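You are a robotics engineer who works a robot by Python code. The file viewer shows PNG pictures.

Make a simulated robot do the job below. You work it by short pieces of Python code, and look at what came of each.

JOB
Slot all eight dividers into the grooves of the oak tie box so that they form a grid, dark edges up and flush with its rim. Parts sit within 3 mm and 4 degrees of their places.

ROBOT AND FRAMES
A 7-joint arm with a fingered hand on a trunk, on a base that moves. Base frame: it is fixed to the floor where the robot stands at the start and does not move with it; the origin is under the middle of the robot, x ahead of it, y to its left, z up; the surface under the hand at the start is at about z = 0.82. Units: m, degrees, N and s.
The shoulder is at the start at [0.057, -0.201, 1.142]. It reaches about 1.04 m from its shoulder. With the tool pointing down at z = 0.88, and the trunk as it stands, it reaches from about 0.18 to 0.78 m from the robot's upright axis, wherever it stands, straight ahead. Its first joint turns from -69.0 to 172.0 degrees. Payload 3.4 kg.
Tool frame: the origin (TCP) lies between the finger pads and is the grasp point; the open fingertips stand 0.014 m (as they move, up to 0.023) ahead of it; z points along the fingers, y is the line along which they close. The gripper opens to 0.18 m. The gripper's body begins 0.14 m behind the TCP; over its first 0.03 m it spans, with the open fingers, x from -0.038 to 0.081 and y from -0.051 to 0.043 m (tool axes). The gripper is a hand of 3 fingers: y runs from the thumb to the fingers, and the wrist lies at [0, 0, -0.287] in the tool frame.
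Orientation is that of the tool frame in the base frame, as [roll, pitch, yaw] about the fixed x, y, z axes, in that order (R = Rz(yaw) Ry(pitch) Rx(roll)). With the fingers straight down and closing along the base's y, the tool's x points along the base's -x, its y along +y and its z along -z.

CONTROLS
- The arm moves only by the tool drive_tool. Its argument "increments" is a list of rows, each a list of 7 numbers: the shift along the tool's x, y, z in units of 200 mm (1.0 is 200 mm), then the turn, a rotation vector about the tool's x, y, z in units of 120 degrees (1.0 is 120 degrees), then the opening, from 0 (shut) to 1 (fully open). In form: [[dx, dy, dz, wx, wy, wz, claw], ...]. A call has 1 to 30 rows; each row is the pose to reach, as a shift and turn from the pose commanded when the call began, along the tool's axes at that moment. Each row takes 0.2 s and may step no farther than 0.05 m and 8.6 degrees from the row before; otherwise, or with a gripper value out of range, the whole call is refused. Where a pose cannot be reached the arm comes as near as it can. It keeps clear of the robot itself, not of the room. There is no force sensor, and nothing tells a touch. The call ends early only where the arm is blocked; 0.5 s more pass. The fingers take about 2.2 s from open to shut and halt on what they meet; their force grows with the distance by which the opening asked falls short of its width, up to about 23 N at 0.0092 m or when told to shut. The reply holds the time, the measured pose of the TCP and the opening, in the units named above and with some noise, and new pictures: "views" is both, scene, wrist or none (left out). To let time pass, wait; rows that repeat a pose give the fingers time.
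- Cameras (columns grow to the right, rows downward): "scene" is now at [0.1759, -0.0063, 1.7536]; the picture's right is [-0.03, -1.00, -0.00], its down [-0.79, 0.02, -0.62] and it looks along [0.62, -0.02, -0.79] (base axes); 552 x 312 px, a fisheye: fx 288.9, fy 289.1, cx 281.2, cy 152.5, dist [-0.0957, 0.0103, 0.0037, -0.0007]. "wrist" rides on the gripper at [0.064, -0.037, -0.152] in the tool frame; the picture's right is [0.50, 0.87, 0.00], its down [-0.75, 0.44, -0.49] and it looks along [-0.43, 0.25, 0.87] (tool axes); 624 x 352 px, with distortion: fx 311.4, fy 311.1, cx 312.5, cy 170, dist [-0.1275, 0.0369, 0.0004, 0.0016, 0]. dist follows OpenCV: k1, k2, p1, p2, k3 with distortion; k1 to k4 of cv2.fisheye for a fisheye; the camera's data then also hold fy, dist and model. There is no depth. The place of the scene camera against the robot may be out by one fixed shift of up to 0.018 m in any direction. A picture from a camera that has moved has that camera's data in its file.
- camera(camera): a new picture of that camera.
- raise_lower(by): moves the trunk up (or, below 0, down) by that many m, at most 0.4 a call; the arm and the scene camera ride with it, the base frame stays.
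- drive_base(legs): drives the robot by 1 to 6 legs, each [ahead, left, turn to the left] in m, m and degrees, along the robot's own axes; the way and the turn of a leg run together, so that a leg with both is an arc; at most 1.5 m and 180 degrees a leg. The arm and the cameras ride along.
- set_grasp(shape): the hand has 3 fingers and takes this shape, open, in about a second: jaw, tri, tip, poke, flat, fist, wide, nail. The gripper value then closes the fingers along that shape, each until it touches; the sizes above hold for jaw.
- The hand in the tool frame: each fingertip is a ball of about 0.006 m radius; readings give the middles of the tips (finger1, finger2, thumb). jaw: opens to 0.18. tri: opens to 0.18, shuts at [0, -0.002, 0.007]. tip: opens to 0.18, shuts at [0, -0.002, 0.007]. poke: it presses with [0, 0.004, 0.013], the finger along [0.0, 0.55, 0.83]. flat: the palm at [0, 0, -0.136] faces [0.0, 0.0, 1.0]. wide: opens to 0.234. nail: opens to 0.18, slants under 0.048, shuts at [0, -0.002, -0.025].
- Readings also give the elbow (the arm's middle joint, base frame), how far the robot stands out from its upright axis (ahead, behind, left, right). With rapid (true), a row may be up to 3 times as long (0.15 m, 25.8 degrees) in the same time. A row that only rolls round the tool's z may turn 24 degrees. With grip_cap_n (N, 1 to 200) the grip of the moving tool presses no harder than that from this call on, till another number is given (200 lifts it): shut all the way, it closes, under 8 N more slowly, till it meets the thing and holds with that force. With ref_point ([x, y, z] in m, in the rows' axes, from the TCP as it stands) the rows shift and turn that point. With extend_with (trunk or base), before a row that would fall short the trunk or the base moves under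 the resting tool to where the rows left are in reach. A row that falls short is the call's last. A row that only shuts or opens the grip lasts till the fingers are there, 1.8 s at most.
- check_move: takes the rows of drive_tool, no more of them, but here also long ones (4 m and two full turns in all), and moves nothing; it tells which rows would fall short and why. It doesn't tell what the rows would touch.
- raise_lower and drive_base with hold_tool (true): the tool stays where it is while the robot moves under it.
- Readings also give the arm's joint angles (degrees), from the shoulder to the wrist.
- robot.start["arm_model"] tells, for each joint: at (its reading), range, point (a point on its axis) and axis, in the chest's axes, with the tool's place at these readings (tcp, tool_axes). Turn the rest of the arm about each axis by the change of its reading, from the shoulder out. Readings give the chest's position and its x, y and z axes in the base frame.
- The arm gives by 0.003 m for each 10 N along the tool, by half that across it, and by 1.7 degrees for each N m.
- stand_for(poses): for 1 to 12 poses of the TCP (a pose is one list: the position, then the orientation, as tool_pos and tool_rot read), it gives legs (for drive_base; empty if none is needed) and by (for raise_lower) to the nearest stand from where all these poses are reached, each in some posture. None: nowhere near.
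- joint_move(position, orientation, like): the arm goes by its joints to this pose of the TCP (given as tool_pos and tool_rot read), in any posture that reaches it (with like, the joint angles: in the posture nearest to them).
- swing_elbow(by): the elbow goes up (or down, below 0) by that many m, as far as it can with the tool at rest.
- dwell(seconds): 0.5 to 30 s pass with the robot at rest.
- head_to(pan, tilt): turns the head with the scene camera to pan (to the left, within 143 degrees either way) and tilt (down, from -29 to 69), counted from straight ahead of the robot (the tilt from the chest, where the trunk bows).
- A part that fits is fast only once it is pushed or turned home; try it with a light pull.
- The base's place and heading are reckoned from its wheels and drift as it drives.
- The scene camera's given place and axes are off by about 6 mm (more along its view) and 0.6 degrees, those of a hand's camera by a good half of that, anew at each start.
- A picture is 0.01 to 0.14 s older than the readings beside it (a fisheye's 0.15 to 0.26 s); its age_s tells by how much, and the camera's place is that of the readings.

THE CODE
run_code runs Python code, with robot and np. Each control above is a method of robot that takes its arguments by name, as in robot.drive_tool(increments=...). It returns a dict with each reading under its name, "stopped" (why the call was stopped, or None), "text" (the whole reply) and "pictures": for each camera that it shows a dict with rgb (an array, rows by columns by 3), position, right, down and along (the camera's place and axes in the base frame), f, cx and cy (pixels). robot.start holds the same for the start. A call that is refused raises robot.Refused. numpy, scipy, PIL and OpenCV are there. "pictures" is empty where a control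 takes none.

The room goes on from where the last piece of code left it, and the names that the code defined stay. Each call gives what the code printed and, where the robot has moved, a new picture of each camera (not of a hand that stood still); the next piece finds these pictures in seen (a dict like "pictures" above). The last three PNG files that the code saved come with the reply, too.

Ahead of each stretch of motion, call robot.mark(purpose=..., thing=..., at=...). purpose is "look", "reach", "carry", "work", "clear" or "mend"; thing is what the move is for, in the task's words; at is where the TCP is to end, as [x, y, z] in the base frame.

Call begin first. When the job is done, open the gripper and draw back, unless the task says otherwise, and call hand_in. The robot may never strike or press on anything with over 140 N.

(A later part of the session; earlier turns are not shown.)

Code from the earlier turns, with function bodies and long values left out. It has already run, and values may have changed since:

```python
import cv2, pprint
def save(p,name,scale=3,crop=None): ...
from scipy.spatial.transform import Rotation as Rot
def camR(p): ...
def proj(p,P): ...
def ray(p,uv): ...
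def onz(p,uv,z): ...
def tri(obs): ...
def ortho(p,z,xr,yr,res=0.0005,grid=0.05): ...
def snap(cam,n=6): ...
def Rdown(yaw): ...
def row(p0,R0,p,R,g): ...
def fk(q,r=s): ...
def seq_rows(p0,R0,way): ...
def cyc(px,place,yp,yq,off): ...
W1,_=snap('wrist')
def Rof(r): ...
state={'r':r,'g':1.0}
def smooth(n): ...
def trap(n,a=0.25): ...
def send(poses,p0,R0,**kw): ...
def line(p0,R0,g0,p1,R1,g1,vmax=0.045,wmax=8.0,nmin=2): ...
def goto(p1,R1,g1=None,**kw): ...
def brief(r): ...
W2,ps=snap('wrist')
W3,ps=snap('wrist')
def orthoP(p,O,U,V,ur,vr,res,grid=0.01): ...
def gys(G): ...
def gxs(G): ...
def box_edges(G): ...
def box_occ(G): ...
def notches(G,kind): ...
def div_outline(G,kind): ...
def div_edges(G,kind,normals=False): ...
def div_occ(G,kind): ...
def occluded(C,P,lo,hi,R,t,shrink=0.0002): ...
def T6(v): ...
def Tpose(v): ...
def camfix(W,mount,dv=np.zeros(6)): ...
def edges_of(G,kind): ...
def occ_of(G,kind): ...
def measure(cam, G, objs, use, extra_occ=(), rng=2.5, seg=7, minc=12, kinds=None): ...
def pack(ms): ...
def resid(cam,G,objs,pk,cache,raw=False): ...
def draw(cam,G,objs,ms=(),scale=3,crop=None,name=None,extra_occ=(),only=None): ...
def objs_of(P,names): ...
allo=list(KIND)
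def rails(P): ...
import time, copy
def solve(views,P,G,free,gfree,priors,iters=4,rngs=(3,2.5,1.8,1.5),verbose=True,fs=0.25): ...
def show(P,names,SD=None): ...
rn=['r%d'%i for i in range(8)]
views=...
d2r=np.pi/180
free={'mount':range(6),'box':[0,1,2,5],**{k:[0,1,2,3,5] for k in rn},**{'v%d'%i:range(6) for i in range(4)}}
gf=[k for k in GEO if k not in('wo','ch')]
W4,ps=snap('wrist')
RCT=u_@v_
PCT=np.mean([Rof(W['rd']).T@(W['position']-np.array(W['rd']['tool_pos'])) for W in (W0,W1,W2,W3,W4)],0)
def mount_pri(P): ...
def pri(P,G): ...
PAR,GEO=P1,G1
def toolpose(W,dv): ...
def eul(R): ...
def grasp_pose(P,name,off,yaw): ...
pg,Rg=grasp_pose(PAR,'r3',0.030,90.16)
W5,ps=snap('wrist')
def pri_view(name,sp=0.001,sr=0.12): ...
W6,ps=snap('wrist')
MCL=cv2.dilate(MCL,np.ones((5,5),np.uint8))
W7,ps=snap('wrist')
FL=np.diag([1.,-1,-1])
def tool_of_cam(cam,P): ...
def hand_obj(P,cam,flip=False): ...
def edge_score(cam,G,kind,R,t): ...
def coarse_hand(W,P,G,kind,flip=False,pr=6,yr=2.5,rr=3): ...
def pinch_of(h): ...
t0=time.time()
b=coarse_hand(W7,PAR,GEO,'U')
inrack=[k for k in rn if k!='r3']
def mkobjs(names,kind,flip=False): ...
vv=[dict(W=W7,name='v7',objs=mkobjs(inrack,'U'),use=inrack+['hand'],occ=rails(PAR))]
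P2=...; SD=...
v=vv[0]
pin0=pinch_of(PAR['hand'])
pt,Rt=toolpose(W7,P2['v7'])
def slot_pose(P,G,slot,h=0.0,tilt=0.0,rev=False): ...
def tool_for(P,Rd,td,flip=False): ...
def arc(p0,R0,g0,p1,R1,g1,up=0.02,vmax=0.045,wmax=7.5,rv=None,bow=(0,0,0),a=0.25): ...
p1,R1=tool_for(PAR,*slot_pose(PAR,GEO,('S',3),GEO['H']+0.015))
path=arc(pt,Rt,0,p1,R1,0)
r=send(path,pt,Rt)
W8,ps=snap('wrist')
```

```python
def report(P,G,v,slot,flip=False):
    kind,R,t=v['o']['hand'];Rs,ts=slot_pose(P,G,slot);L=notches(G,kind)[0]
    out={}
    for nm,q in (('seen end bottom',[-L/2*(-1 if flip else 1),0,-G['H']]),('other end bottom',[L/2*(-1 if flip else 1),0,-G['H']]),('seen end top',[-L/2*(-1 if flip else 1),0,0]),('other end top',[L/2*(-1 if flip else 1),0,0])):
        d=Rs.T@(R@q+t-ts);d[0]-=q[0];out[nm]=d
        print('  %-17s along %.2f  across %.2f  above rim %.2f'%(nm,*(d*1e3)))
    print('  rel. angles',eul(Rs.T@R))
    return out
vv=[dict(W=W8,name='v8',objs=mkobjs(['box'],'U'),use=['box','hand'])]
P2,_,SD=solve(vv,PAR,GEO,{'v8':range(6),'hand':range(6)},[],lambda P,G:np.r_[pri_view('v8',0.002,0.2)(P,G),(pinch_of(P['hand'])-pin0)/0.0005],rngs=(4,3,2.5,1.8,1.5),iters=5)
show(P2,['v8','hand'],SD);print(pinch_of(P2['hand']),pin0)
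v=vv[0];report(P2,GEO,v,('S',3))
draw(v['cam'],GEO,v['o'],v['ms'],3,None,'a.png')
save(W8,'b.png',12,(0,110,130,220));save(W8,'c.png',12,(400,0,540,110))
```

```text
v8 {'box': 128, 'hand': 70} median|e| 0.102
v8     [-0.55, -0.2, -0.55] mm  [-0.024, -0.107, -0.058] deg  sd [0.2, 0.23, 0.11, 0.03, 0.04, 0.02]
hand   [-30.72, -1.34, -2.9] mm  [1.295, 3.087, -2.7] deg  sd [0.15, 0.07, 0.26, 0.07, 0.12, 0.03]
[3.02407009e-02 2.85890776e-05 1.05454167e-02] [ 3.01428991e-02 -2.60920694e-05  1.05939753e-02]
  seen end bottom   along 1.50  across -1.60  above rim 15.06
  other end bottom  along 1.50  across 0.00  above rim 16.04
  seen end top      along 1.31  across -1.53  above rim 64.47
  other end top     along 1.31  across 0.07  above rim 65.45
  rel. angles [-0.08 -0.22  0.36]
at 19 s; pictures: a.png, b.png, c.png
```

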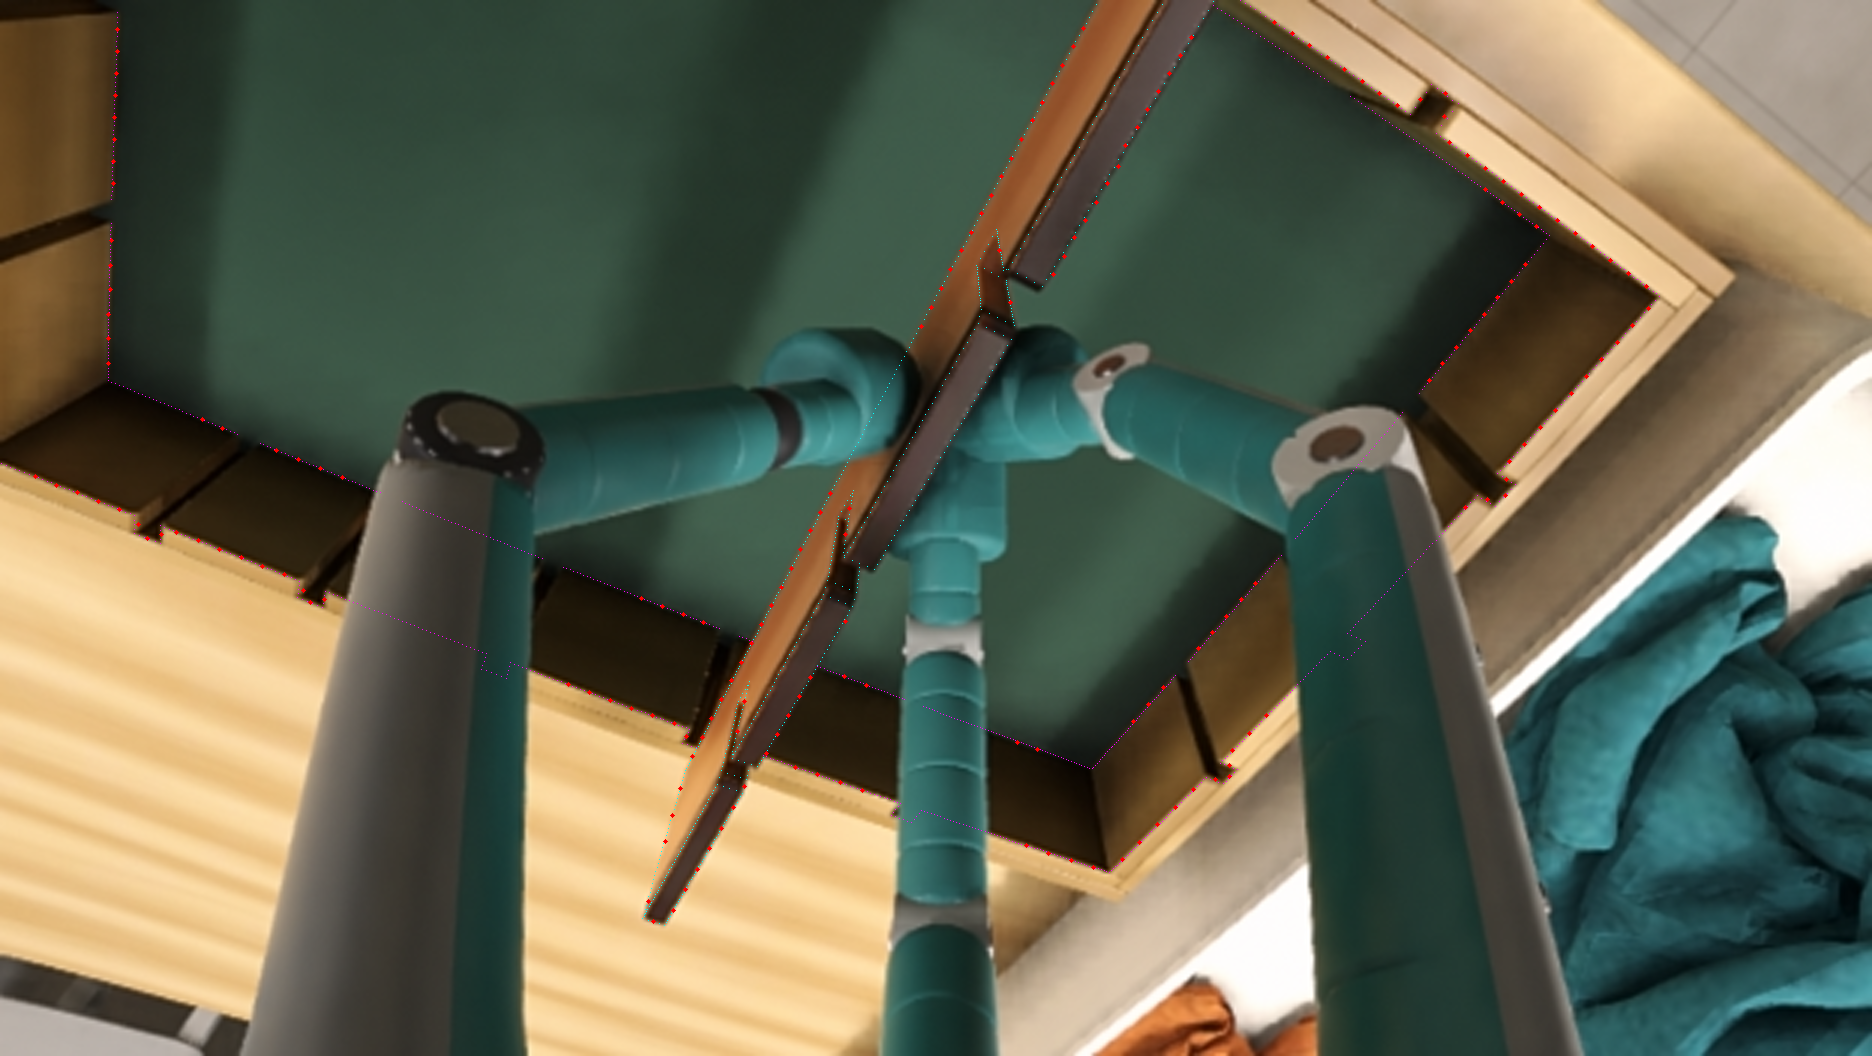

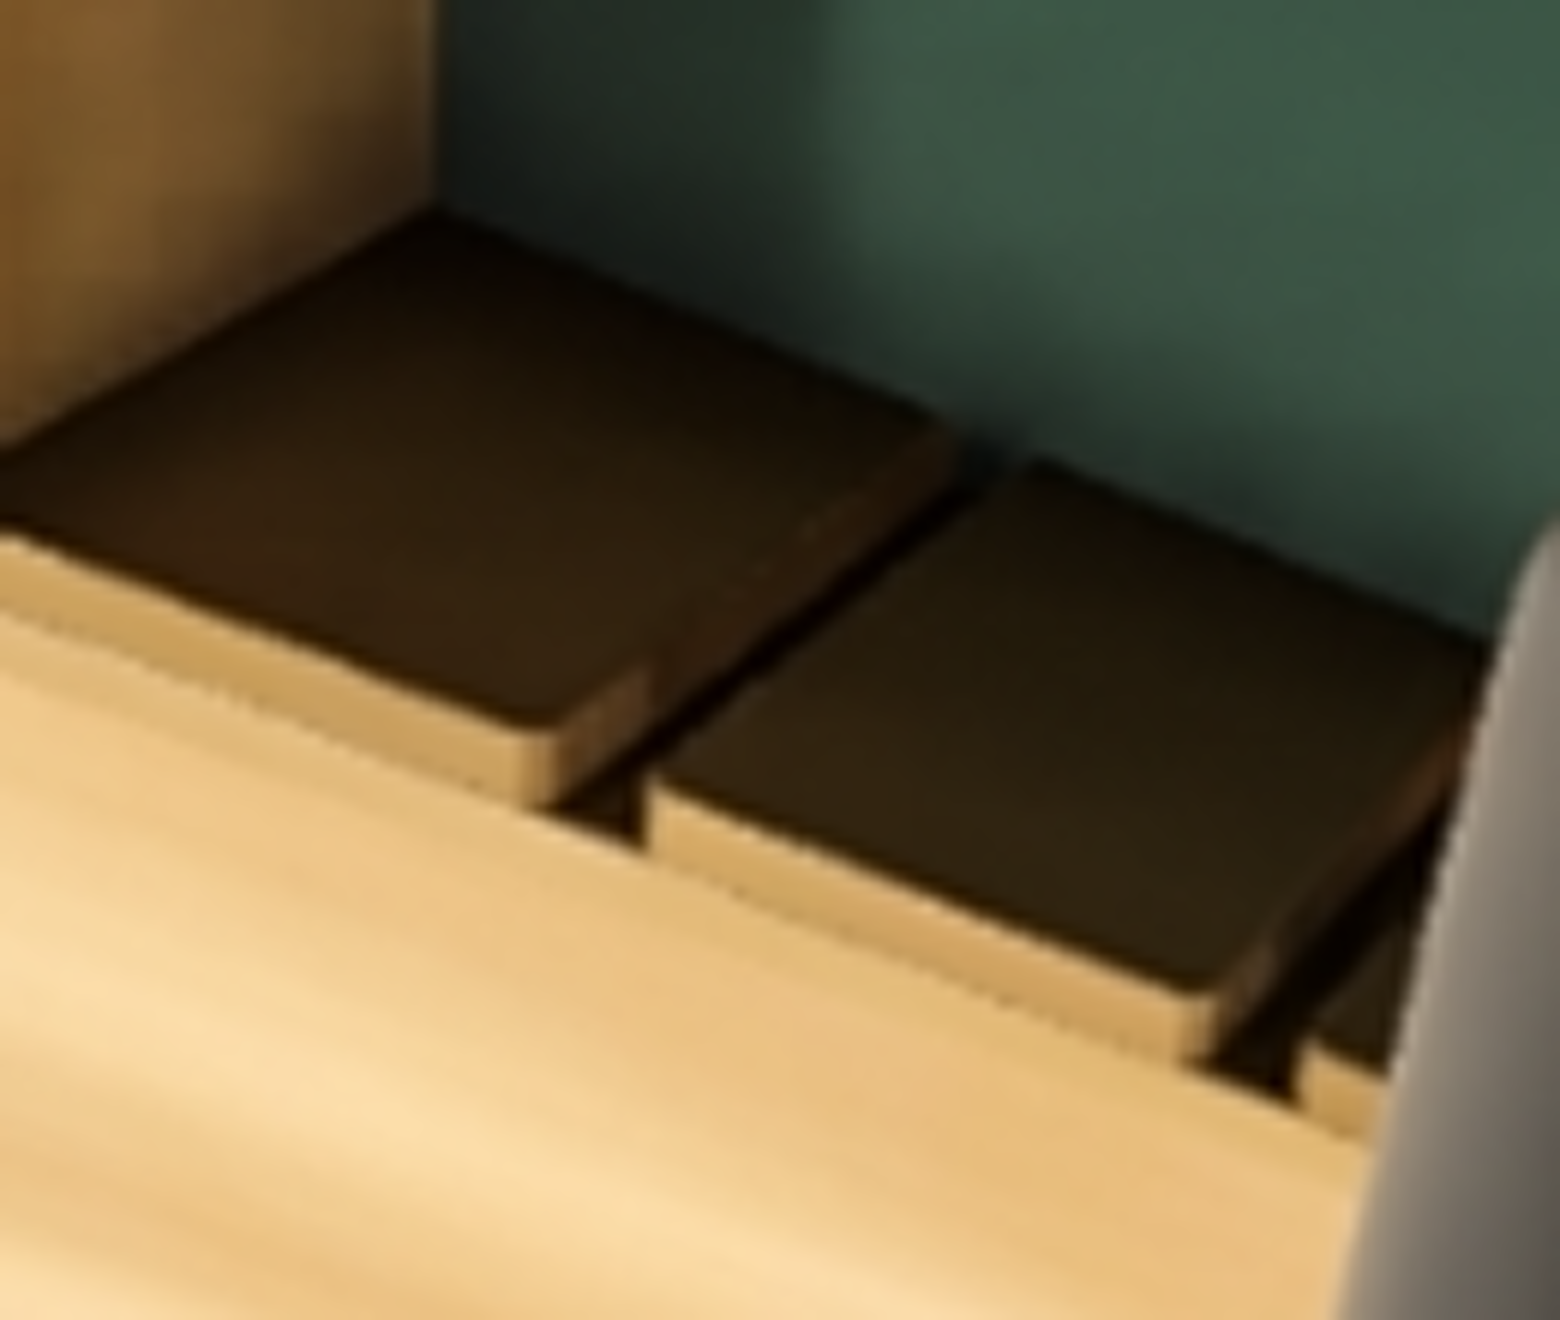

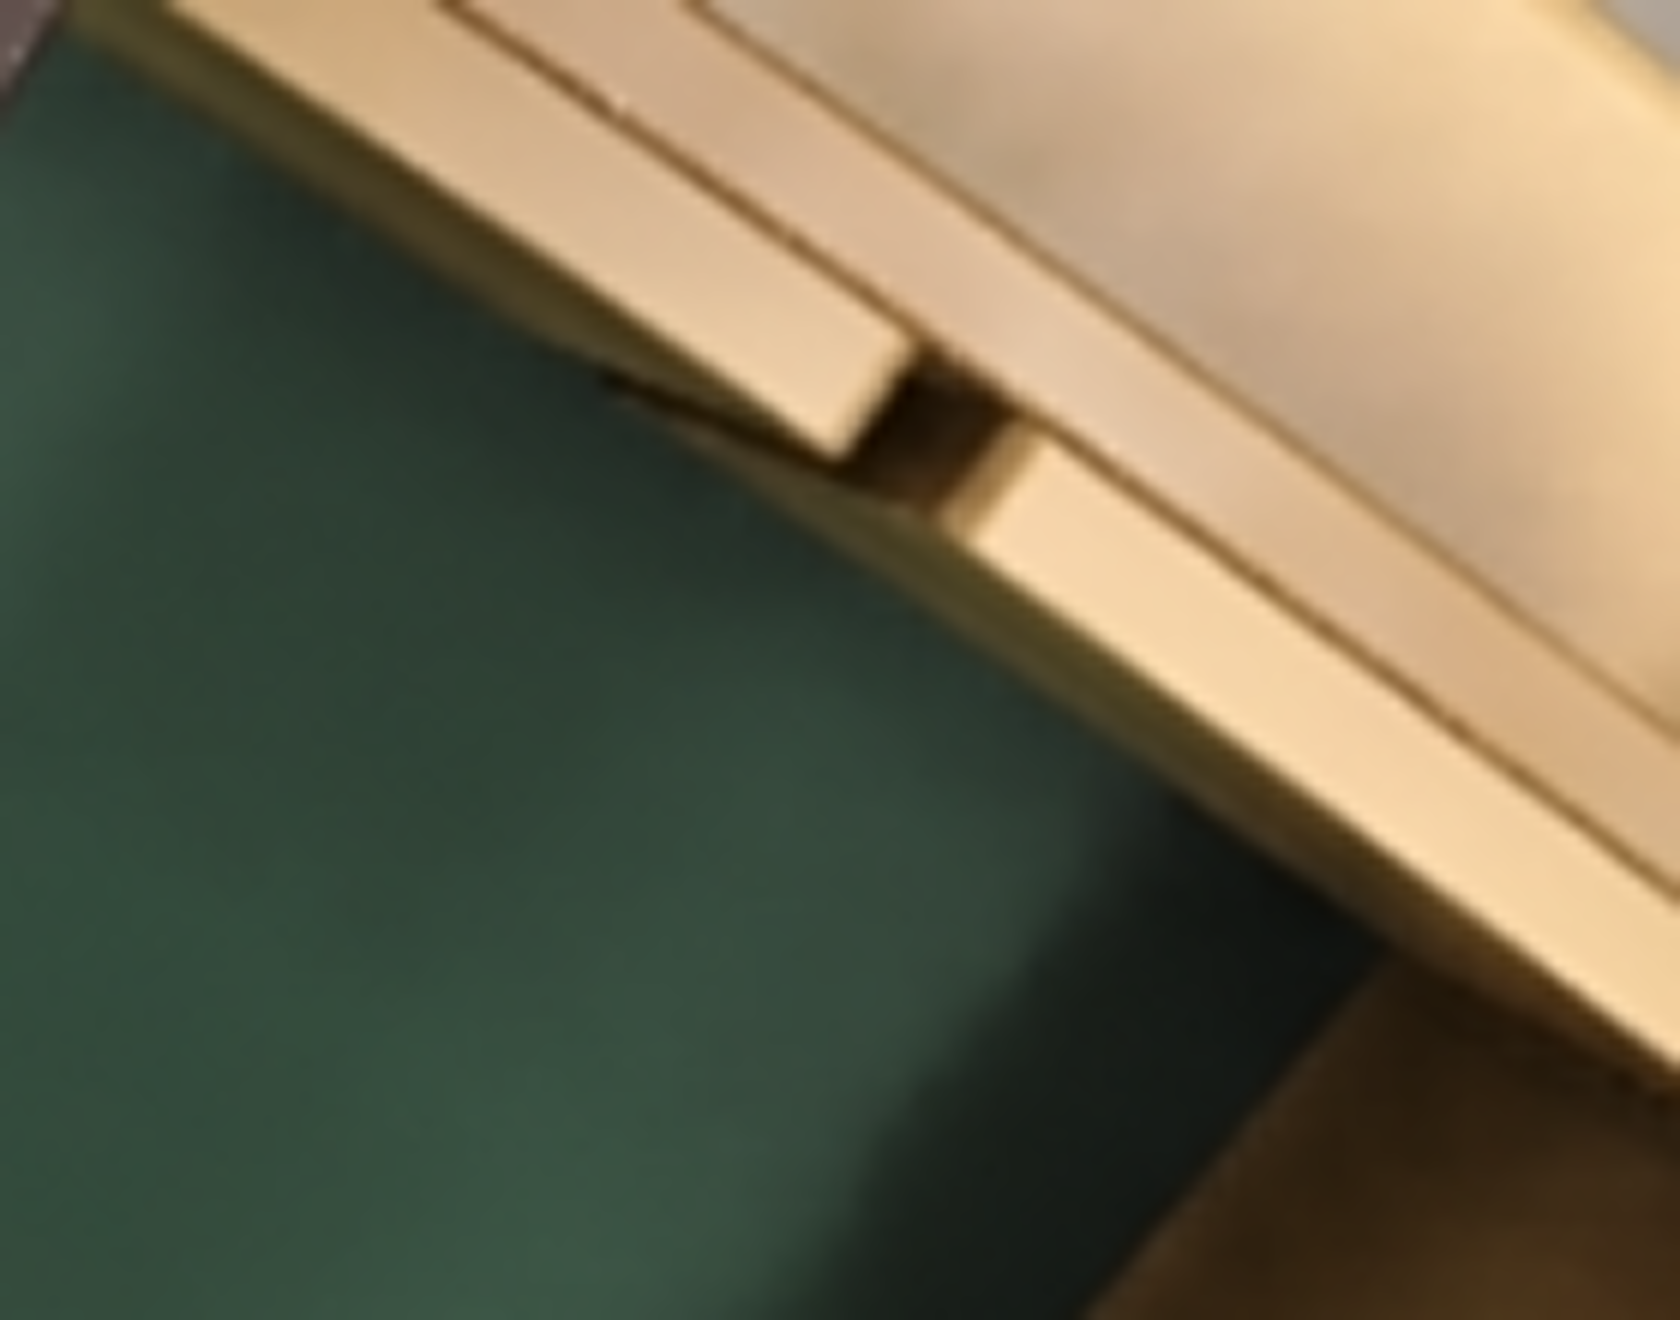

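```python
PAR['hand']=P2['hand'];PAR['v8']=P2['v8']
allv=views+[dict(W=W5,name='v5',objs=lambda P,c:objs_of(P,allo),use=rn,occ=rails(PAR)),
            dict(W=W8,name='v8',objs=mkobjs(['box'],'U'),use=['box','hand'])]
def pri(P,G):
    o=[mount_pri(P)]
    o.append(P['v0']/np.r_[0.004,0.004,0.0007,0.1*d2r,0.1*d2r,0.4*d2r])
    for k in ('v1','v2','v3','v4','v5','v8'): o.append(P[k]/np.r_[[0.0007]*3,[0.08*d2r]*3])
    for k in rn: o.append([(P[k][2]-P['r3'][2])/0.00003,P[k][3]/(1*d2r)])
    o.append([(G['th']-0.024)/0.004,(G['nd']-0.025)/0.002])
    o.append((pinch_of(P['hand'])-pin0)/0.001)
    return np.concatenate(o)
fr={**free,'v5':range(6),'v8':range(6),'hand':range(6)}
t0=time.time()
P1,G1,SD=solve(allv,PAR,GEO,fr,gf,pri,iters=2,rngs=(2,1.5))
print(time.time()-t0)
show(P1,['mount','box']+rn+['v0','v1','v2','v3','v4','v5','v8','hand'],SD)
print({k:(round(float(G1[k])*1e3,2),round(float(SD.get(k,0)),2)) for k in G1})
report(P1,G1,allv[-1],('S',3))
```

```text
v0 {'r1': 4, 'r5': 52, 'r3': 30, 'r7': 51, 'box': 90, 'r4': 30, 'r2': 28, 'r6': 22} median|e| 0.069
v1 {'r5': 14, 'r7': 15, 'box': 143, 'r4': 1, 'r6': 1} median|e| 0.064
v2 {'r1': 13, 'r5': 39, 'r3': 23, 'r7': 29, 'r0': 8, 'box': 123, 'r4': 24, 'r2': 36, 'r6': 28} median|e| 0.123
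v3 {'r1': 56, 'r5': 66, 'r3': 57, 'r7': 63, 'r0': 54, 'r4': 60, 'r2': 58, 'r6': 55} median|e| 0.137
v4 {'r1': 33, 'r5': 63, 'r3': 62, 'r7': 63, 'r0': 45, 'r4': 40, 'r2': 54, 'r6': 50} median|e| 0.073
v5 {'r1': 32, 'r5': 88, 'r3': 66, 'r7': 42, 'r0': 57, 'r4': 54, 'r2': 52, 'r6': 29} median|e| 0.071
v8 {'box': 128, 'hand': 70} median|e| 0.078
22.34804892539978
mount  [0.12, -0.42, 1.38] mm  [-0.182, -0.009, 0.077] deg  sd [0.23, 0.26, 0.72, 0.03, 0.04, 0.06]
box    [428.71, 372.52, 878.42] mm  [0.0, 0.0, -0.243] deg  sd [0.57, 0.41, 0.9, 0.0, 0.0, 0.07]
r0     [305.57, -147.24, 875.78] mm  [0.077, 0.0, 90.109] deg  sd [0.4, 0.44, 0.87, 0.06, 0.0, 0.07]
r1     [343.41, -146.84, 875.78] mm  [0.008, 0.0, 90.121] deg  sd [0.41, 0.44, 0.87, 0.05, 0.0, 0.07]
r2     [381.3, -146.48, 875.79] mm  [0.428, 0.0, 90.128] deg  sd [0.42, 0.48, 0.87, 0.05, 0.0, 0.07]
r3     [419.18, -146.8, 875.79] mm  [0.196, 0.0, 90.123] deg  sd [0.44, 0.48, 0.87, 0.06, 0.0, 0.07]
r4     [457.01, -146.53, 875.78] mm  [0.137, 0.0, 90.124] deg  sd [0.46, 0.5, 0.87, 0.07, 0.0, 0.07]
r5     [494.72, -146.45, 875.79] mm  [-0.005, 0.0, 90.124] deg  sd [0.49, 0.53, 0.87, 0.08, 0.0, 0.07]
r6     [532.6, -146.32, 875.79] mm  [-0.054, 0.0, 90.144] deg  sd [0.52, 0.56, 0.87, 0.11, 0.0, 0.07]
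r7     [570.21, -146.44, 875.79] mm  [0.174, 0.0, -89.869] deg  sd [0.55, 0.59, 0.87, 0.12, 0.0, 0.07]
v0     [-0.61, -0.83, -0.17] mm  [-0.012, 0.02, 0.008] deg  sd [0.43, 0.48, 0.28, 0.03, 0.04, 0.03]
v1     [-0.19, 0.58, -0.02] mm  [0.084, 0.027, -0.019] deg  sd [0.35, 0.36, 0.3, 0.03, 0.04, 0.03]
v2     [0.34, -0.2, 0.14] mm  [0.055, -0.058, -0.04] deg  sd [0.29, 0.27, 0.25, 0.03, 0.04, 0.03]
v3     [0.19, 0.28, -0.6] mm  [0.008, 0.061, 0.091] deg  sd [0.28, 0.3, 0.24, 0.04, 0.03, 0.03]
v4     [-0.51, -0.49, 1.1] mm  [-0.056, 0.077, 0.025] deg  sd [0.29, 0.28, 0.24, 0.03, 0.03, 0.03]
v5     [0.37, 0.09, -0.02] mm  [0.063, -0.002, -0.054] deg  sd [0.29, 0.28, 0.27, 0.03, 0.03, 0.03]
v8     [-0.17, -0.23, -0.43] mm  [0.002, -0.068, -0.003] deg  sd [0.36, 0.36, 0.27, 0.03, 0.04, 0.03]
hand   [-30.54, -1.38, -2.97] mm  [1.351, 2.806, -2.616] deg  sd [0.35, 0.28, 0.56, 0.1, 0.22, 0.08]
{'a': (122.68, 0.15), 'b': (187.63, 0.23), 'gd': (7.12, 0.06), 'gw': (7.84, 0.11), 'wo': (14.0, 0.0), 'Hb': (49.39, 0.11), 'g0': (-139.62, 0.18), 'g1': (-89.91, 0.14), 'g2': (-32.17, 0.1), 'g3': (33.8, 0.1), 'g4': (107.78, 0.15), 'hx': (61.69, 0.09), 't': (6.09, 0.03), 'H': (49.38, 0.12), 'Ls': (255.75, 0.33), 'Ll': (385.29, 0.48), 'nw': (7.27, 0.06), 'nd': (25.48, 0.1), 'tp': (2.86, 0.09), 'th': (30.81, 0.83), 'ch': (1.3, 0.0), 'bias': (63.67, 0.01)}
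  seen end bottom   along 1.07  across -1.53  above rim 15.02
  other end bottom  along 1.06  across -0.02  above rim 14.93
  seen end top      along 1.08  across -1.48  above rim 64.41
  other end top     along 1.08  across 0.02  above rim 64.32
  rel. angles [-0.05  0.02  0.34]
at 19 s; pictures: none, as the robot has not moved
```

```python
PAR,GEO=P1,G1; pin0=pinch_of(PAR['hand'])
pt,Rt=toolpose(W8,PAR['v8'])
NV=[9]; ALLW={}
def look(names,kind=None,slot=None,flip=False,mask=None,use=None,coarse=False,pinsd=0.0005,freeobj=(),occ=(),rngs=(4,3,2.2,1.6),img='a.png',pc=None,vsd=(0.002,0.2)):
    global pt,Rt,PAR,pin0,lastv,lastW
    W,_=snap('wrist',4);W['rd']=state['r'];W['mask']=MCL if mask is None else mask
    nm='v%d'%NV[0];NV[0]+=1;ALLW[nm]=W;lastW=W
    return refit(W,nm,names,kind,slot,flip,use,coarse,pinsd,freeobj,occ,rngs,img,pc,vsd)
def refit(W,nm,names,kind=None,slot=None,flip=False,use=None,coarse=False,pinsd=0.0005,freeobj=(),occ=(),rngs=(4,3,2.2,1.6),img='a.png',pc=None,vsd=(0.002,0.2)):
    global pt,Rt,PAR,pin0,lastv
    if kind and coarse:
        b=coarse_hand(W,PAR,GEO,kind,flip,**(pc or {}));print('coarse',b[2]);PAR['hand']=b[1]
    use=list(names if use is None else use)+(['hand'] if kind else [])
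    v=dict(W=W,name=nm,objs=mkobjs(names,kind,flip) if kind else (lambda P,c:objs_of(P,names)),use=use,occ=occ)
    fr={nm:range(6)};P0=copy.deepcopy(PAR)
    if kind: fr['hand']=range(6)
    for k in freeobj: fr[k]=range(6)
    def pr(P,G):
        o=[pri_view(nm,*vsd)(P,G)]
        if kind: o.append((pinch_of(P['hand'])-pin0)/pinsd)
        for k in freeobj: o.append((P[k]-P0[k])/np.r_[0.0015,0.0015,0.002,1*d2r,0.7*d2r,0.4*d2r])
        return np.concatenate(o)
    P,_,SD=solve([v],PAR,GEO,fr,[],pr,rngs=rngs,iters=len(rngs))
    PAR=P;lastv=v;show(P,[nm]+(['hand'] if kind else [])+list(freeobj),SD)
    pt,Rt=toolpose(W,P[nm]);print('tool',np.round(pt,4),eul(Rt))
    if kind: print('pinch',np.round(pinch_of(P['hand'])*1e3,2),np.round(pin0*1e3,2))
    if kind and slot: report(P,GEO,v,slot,flip)
    if img: draw(v['cam'],GEO,v['o'],v['ms'],3,None,img,occ)
    return v
def to_slot(slot,h,flip=False,tilt=0,vmax=0.012,g=0,dl=0.0,da=0.0,**kw):
    Rd,td=slot_pose(PAR,GEO,slot,h,tilt)
    p1,R1=tool_for(PAR,Rd,td+Rd@np.array([dl,da,0]),flip)
    r=send(line(pt,Rt,g,p1,R1,g,vmax=vmax),pt,Rt,**kw); brief(r); return r
to_slot(('S',3),GEO['H']+0.003)
v=look(['box'],'U',('S',3))
```

```text
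{'time_s': 20.3, 'tool_pos': [0.4, 0.4072, 0.9258], 'tool_rot': [178.9, 2.6, 176.9], 'finger_gap': 0.0077, 'fingertips': [[0.0044, 0.0034, 0.0048], [-0.0025, 0.0039, 0.0051], [0.0003, -0.0098, 0.0061]], 'joint angles': [106.4, 15.9, -87.4, 119.2, 97.3, -90.0, 16.8], 'elbow': [0.3716, 0.0369, 1.2038], 'chest position': [-0.0186, 0.31, 1.1438], 'stopped': None}
v9 {'box': 125, 'hand': 69} median|e| 0.071
v9     [0.23, 0.15, 0.06] mm  [-0.009, -0.119, -0.082] deg  sd [0.18, 0.22, 0.1, 0.03, 0.04, 0.02]
hand   [-30.54, -1.38, -2.98] mm  [1.349, 2.835, -2.628] deg  sd [0.15, 0.07, 0.27, 0.07, 0.12, 0.03]
tool [0.3989 0.4084 0.9266] [178.9    2.7  176.91]
pinch [3.010e+01 3.000e-02 1.048e+01] [3.011e+01 2.000e-02 1.046e+01]
  seen end bottom   along -0.25  across 1.71  above rim 2.99
  other end bottom  along -0.26  across 0.95  above rim 3.38
  seen end top      along -0.33  across 1.39  above rim 52.37
  other end top     along -0.33  across 0.62  above rim 52.76
  rel. angles [ 0.38 -0.09 -0.17]
at 20 s; pictures: scene, wrist, a.png
```

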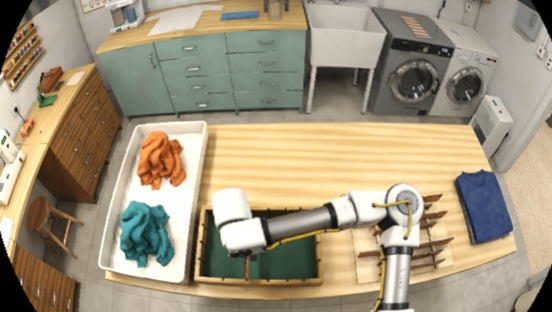

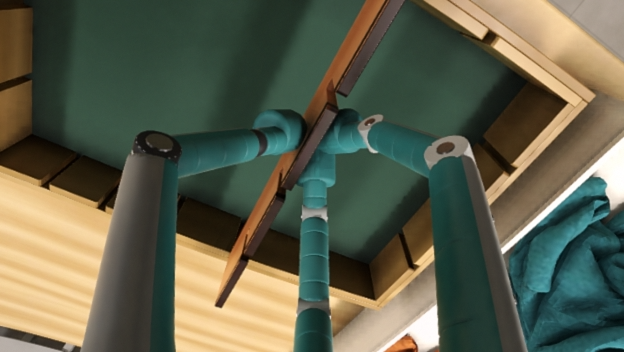

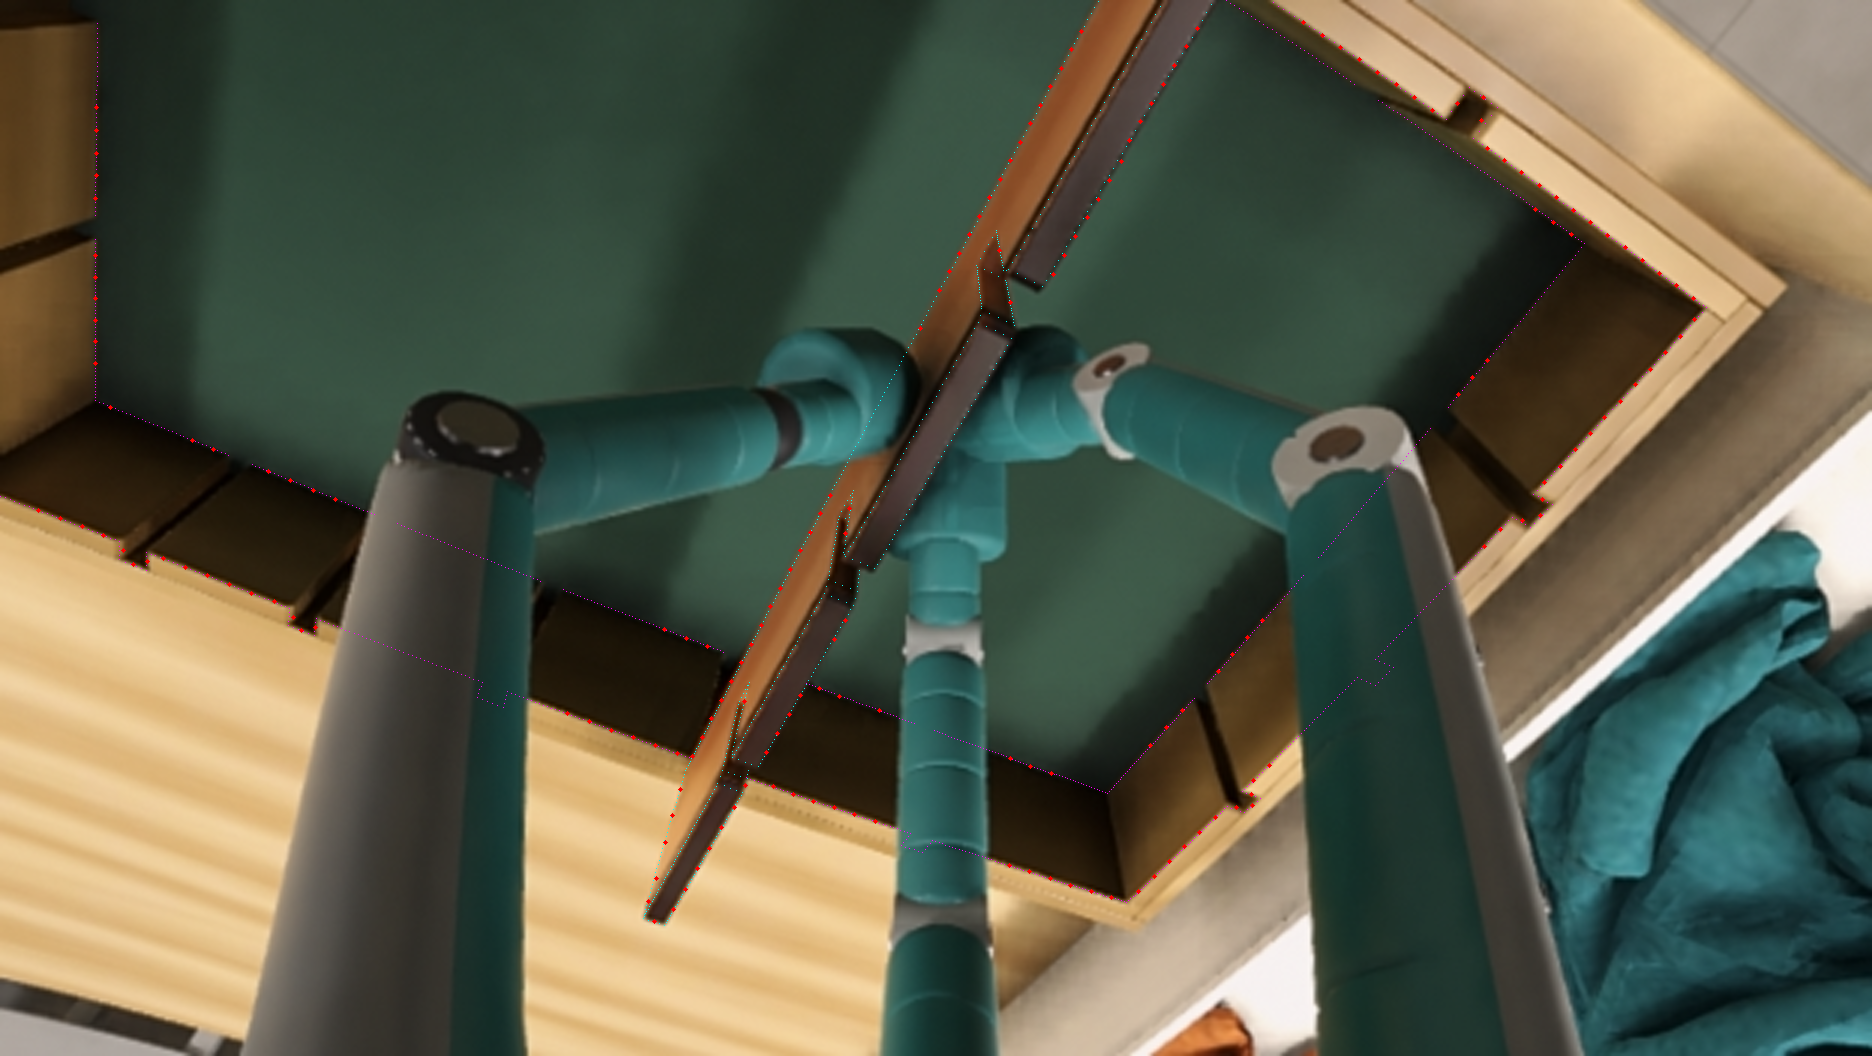

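```python
def E(e): return Rot.from_euler('xyz',e,degrees=True).as_matrix()
def rd(W): return np.array(W['rd']['tool_pos']),Rof(W['rd'])
def step(C,fr,to):
    return C[0]+C[1]@(fr[1].T@(to[0]-fr[0])), C[1]@fr[1].T@to[1]
def err(C,W,nm):
    p,R=toolpose(W,PAR.get(nm,np.zeros(6)));p2,R2=rd(W)
    print(nm,'vis-cmd',np.round((p-C[0])*1e3,1),np.round(np.degrees(Rot.from_matrix(R@C[1].T).as_rotvec()),2),' read-cmd',np.round((p2-C[0])*1e3,1),np.round(np.degrees(Rot.from_matrix(R2@C[1].T).as_rotvec()),2))
C=rd(W1);err(C,W1,'v1')
C=step(C,rd(W1),(np.array([0.335,0.17,1.105]),Rdown(135)));err(C,W2,'v2')
C=step(C,rd(W2),(np.array([0.385,-0.08,1.03]),Rdown(90)));err(C,W3,'v3')
C=step(C,rd(W3),(np.array([0.4222,-0.1188,0.912]),Rdown(90.1)));err(C,W4,'v4')
C=step(C,(np.array([0.42292787,-0.11686804,0.91109199]),E([-179.65,0.13,90.45])),(pg,Rg));err(C,W5,'v5')
C=(C[0]+C[1]@[0,0.0005,0.001],C[1]);PAR['v6']=np.r_[0.00052,0.00049,0.00058,np.radians([-0.044,0.014,0.038])];err(C,W6,'v6')
C=(C[0]+[0,0,0.075],C[1]);PAR['v7']=np.r_[-0.00019,-0.00019,0.00062,np.radians([-0.043,0,-0.033])];err(C,W7,'v7')
C=step(C,toolpose(W7,PAR['v7']),(np.array([0.39873178,0.4091825,0.93756234]),E([178.77,2.5,177.46])));err(C,W8,'v8')
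Pq=dict(PAR);Pq['hand']=P1['hand']
C=step(C,toolpose(W8,P1['v8']),tool_for(Pq,*slot_pose(P1,GEO,('S',3),GEO['H']+0.003)));err(C,lastW,'v9')
```

```text
v1 vis-cmd [-0.3 -0.3 -0.1] [ 0.06  0.05 -0.01]  read-cmd [0. 0. 0.] [0. 0. 0.]
v2 vis-cmd [-0.6  0.8  1. ] [-0.14 -0.22  0.04]  read-cmd [-0.1  1.4  1. ] [-0.28 -0.14 -0.  ]
v3 vis-cmd [-0.5 -1.   0.4] [ 0.12  0.   -0.06]  read-cmd [-1.3 -1.3  0.5] [ 0.12 -0.14 -0.2 ]
v4 vis-cmd [-0.7  0.7 -0.2] [-0.02  0.22  0.15]  read-cmd [-1.4  0.5 -0.9] [0.02 0.16 0.2 ]
v5 vis-cmd [-1.8  1.3  1.1] [-0.06  0.13 -0.02]  read-cmd [-1.9  0.2  0.4] [-0.01  0.21 -0.01]
v6 vis-cmd [-2.1  1.2 -0.3] [-0.04  0.11 -0.04]  read-cmd [-3.5  1.5  0.2] [-0.01  0.21 -0.01]
v7 vis-cmd [-1.6  1.5  0.4] [-0.05  0.11 -0.02]  read-cmd [-2.7  1.5  0.9] [-0.01  0.21 -0.01]
v8 vis-cmd [-2.7  2.2  0.8] [ 0.25 -0.16 -0.05]  read-cmd [-2.1  1.9  0.4] [ 0.21 -0.2  -0.06]
v9 vis-cmd [-2.3  1.3  1. ] [-0.13 -0.1  -0.24]  read-cmd [-1.2  0.1  0.2] [-0.13 -0.   -0.24]
at 20 s; pictures: none, as the robot has not moved
```

```python
def blend(p0,R0,p1,R1,k):
    return p0+(p1-p0)*k,R0@Rot.from_rotvec(Rot.from_matrix(R0.T@R1).as_rotvec()*k).as_matrix()
def enter(slot,h,flip=False,gain=0.7,step=0.005,g=0,first=0.001,dl=0.0,da=0.0,tilt=0,**kw):
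    """take out the sideways error in the first row, then go straight down till the top edge is h above the rim"""
    Rd,td=slot_pose(PAR,GEO,slot,h,tilt)
    p1,R1=tool_for(PAR,Rd,td+Rd@np.array([dl,da,0]),flip)
    pa,Ra=blend(pt,Rt,np.r_[p1[:2],pt[2]],R1,gain)
    dz=p1[2]-pt[2];n=max(1,int(np.ceil((abs(dz)-first)/step)))
    path=[(pa+[0,0,z],Ra,g) for z in np.linspace(-first,dz,n+1)]
    r=send(path,pt,Rt,**kw);brief(r);return r
enter(('S',3),GEO['H']-0.012,step=0.004)
v=look(['box'],'U',('S',3))
```

```text
{'time_s': 21.7, 'tool_pos': [0.3992, 0.4082, 0.9121], 'tool_rot': [178.8, 2.6, 177.0], 'finger_gap': 0.0077, 'fingertips': [[0.0044, 0.0034, 0.0048], [-0.0025, 0.0039, 0.0051], [0.0003, -0.0098, 0.0061]], 'joint angles': [105.1, 16.0, -88.5, 119.6, 95.5, -89.1, 17.0], 'elbow': [0.3722, 0.0405, 1.1978], 'chest position': [-0.0186, 0.31, 1.1437], 'stopped': None}
v10 {'box': 130, 'hand': 63} median|e| 0.065
v10    [0.72, 0.5, -0.36] mm  [-0.078, -0.021, -0.011] deg  sd [0.16, 0.21, 0.09, 0.02, 0.03, 0.02]
hand   [-31.08, -1.48, -1.74] mm  [1.231, 5.365, -2.535] deg  sd [0.23, 0.08, 0.27, 0.07, 0.12, 0.03]
tool [0.399  0.4092 0.9117] [178.71   2.63 177.02]
pinch [30.25  0.08 10.62] [3.011e+01 2.000e-02 1.046e+01]
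  seen end bottom   along 1.46  across 0.51  above rim -18.87
  other end bottom  along 1.18  across 0.10  above rim -6.92
  seen end top      along -0.85  across 0.46  above rim 30.46
  other end top     along -1.13  across 0.05  above rim 42.41
  rel. angles [ 0.06 -2.68 -0.09]
at 22 s; pictures: scene, wrist, a.png
```

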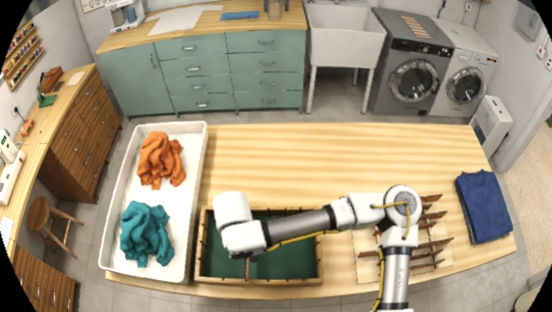

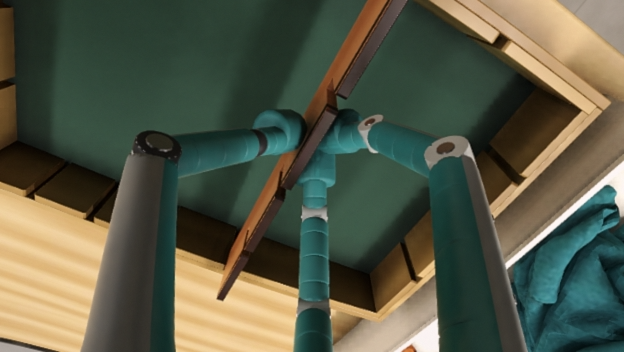

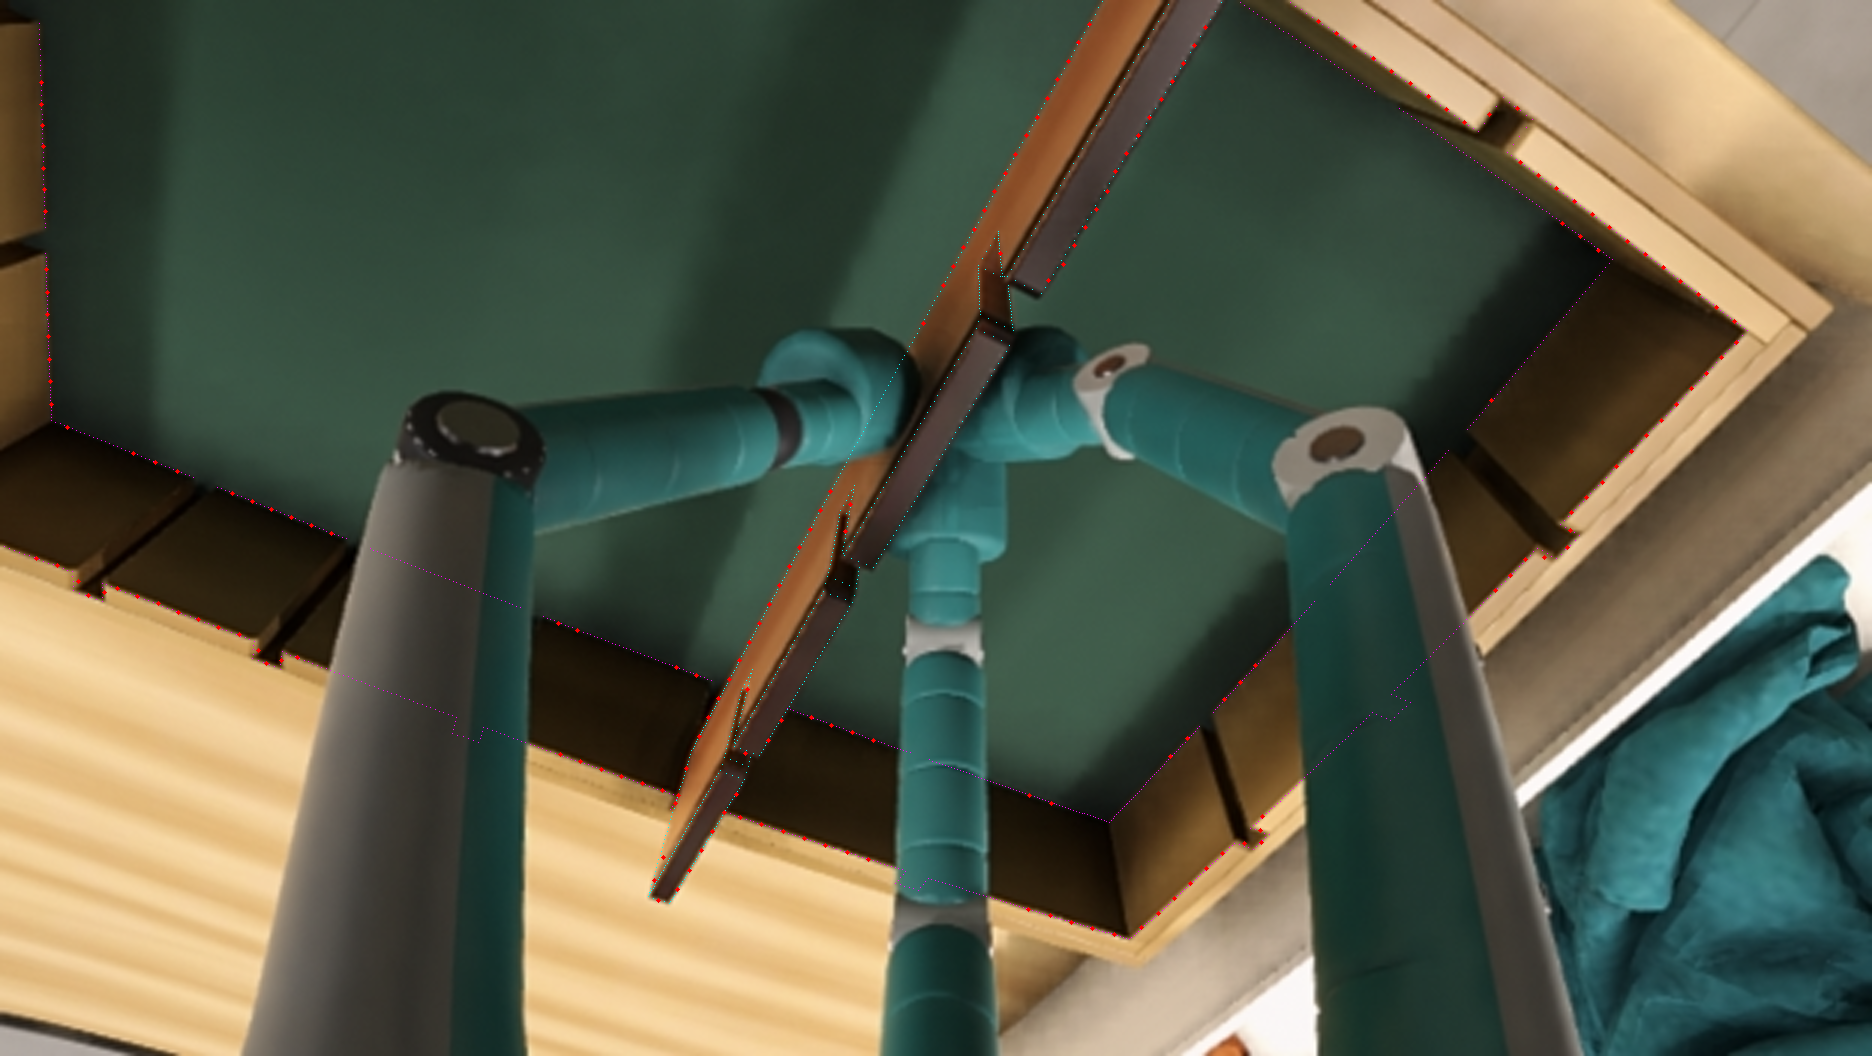

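```python
pin0=pinch_of(PAR['hand'])
def seat_target(slot,h=0.0,flip=False,dl=0.0):
    """tool position that brings the pinch point to its final place (orientation kept)"""
    Rd,td=slot_pose(PAR,GEO,slot,h);F=FL@np.diag([-1.,-1,1]) if flip else FL
    pw=td+Rd@(F.T@pinch_of(PAR['hand']))+Rd@np.array([dl,0,0])
    return pw-Rt@np.array([0,-0.003,0.006])
def seat(slot,h=0.0,flip=False,gain=0.7,vmax=0.010,dl=0.0,R1=None):
    p1=seat_target(slot,h,flip,dl);p1[:2]=pt[:2]+gain*(p1[:2]-pt[:2]);print('move',np.round((p1-pt)*1e3,1))
    r=send(line(pt,Rt,0,p1,Rt if R1 is None else R1,0,vmax=vmax),pt,Rt);brief(r);return r
seat(('S',3),0.0005)
PAR['hand']=np.r_[-0.0305,-0.0014,-0.003,np.radians([1.25,2.7,-2.55])]
v=look(['box'],'U',('S',3),coarse=True,pc=dict(pr=4,yr=0.5,rr=1),pinsd=0.001)
```

```text
move [ -0.4   0.2 -37.4]
{'time_s': 23.2, 'tool_pos': [0.3976, 0.41, 0.8715], 'tool_rot': [178.8, 2.5, 177.0], 'finger_gap': 0.0078, 'fingertips': [[0.0044, 0.0034, 0.0048], [-0.0025, 0.0039, 0.0051], [0.0003, -0.0098, 0.0061]], 'joint angles': [101.8, 16.0, -91.7, 120.4, 90.7, -87.1, 17.7], 'elbow': [0.3758, 0.0371, 1.1734], 'chest position': [-0.0186, 0.3102, 1.1438], 'stopped': None}
coarse (np.float64(0.0), np.float64(-1.0), np.float64(0.0))
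v11 {'box': 118, 'hand': 62} median|e| 0.054
v11    [0.48, 0.74, 0.11] mm  [-0.023, -0.042, 0.016] deg  sd [0.11, 0.17, 0.09, 0.02, 0.03, 0.02]
hand   [-30.41, -1.38, -4.04] mm  [1.328, 2.088, -2.595] deg  sd [0.25, 0.13, 0.46, 0.09, 0.17, 0.04]
tool [0.3982 0.4093 0.8731] [178.74   2.67 176.99]
pinch [3.006e+01 2.000e-02 1.114e+01] [30.25  0.08 10.62]
  seen end bottom   along 0.09  across 0.52  above rim -47.85
  other end bottom  along 0.07  across -0.06  above rim -50.68
  seen end top      along 0.63  across 0.35  above rim 1.53
  other end top     along 0.61  across -0.23  above rim -1.30
  rel. angles [ 0.19  0.63 -0.13]
at 23 s; pictures: scene, wrist, a.png
```

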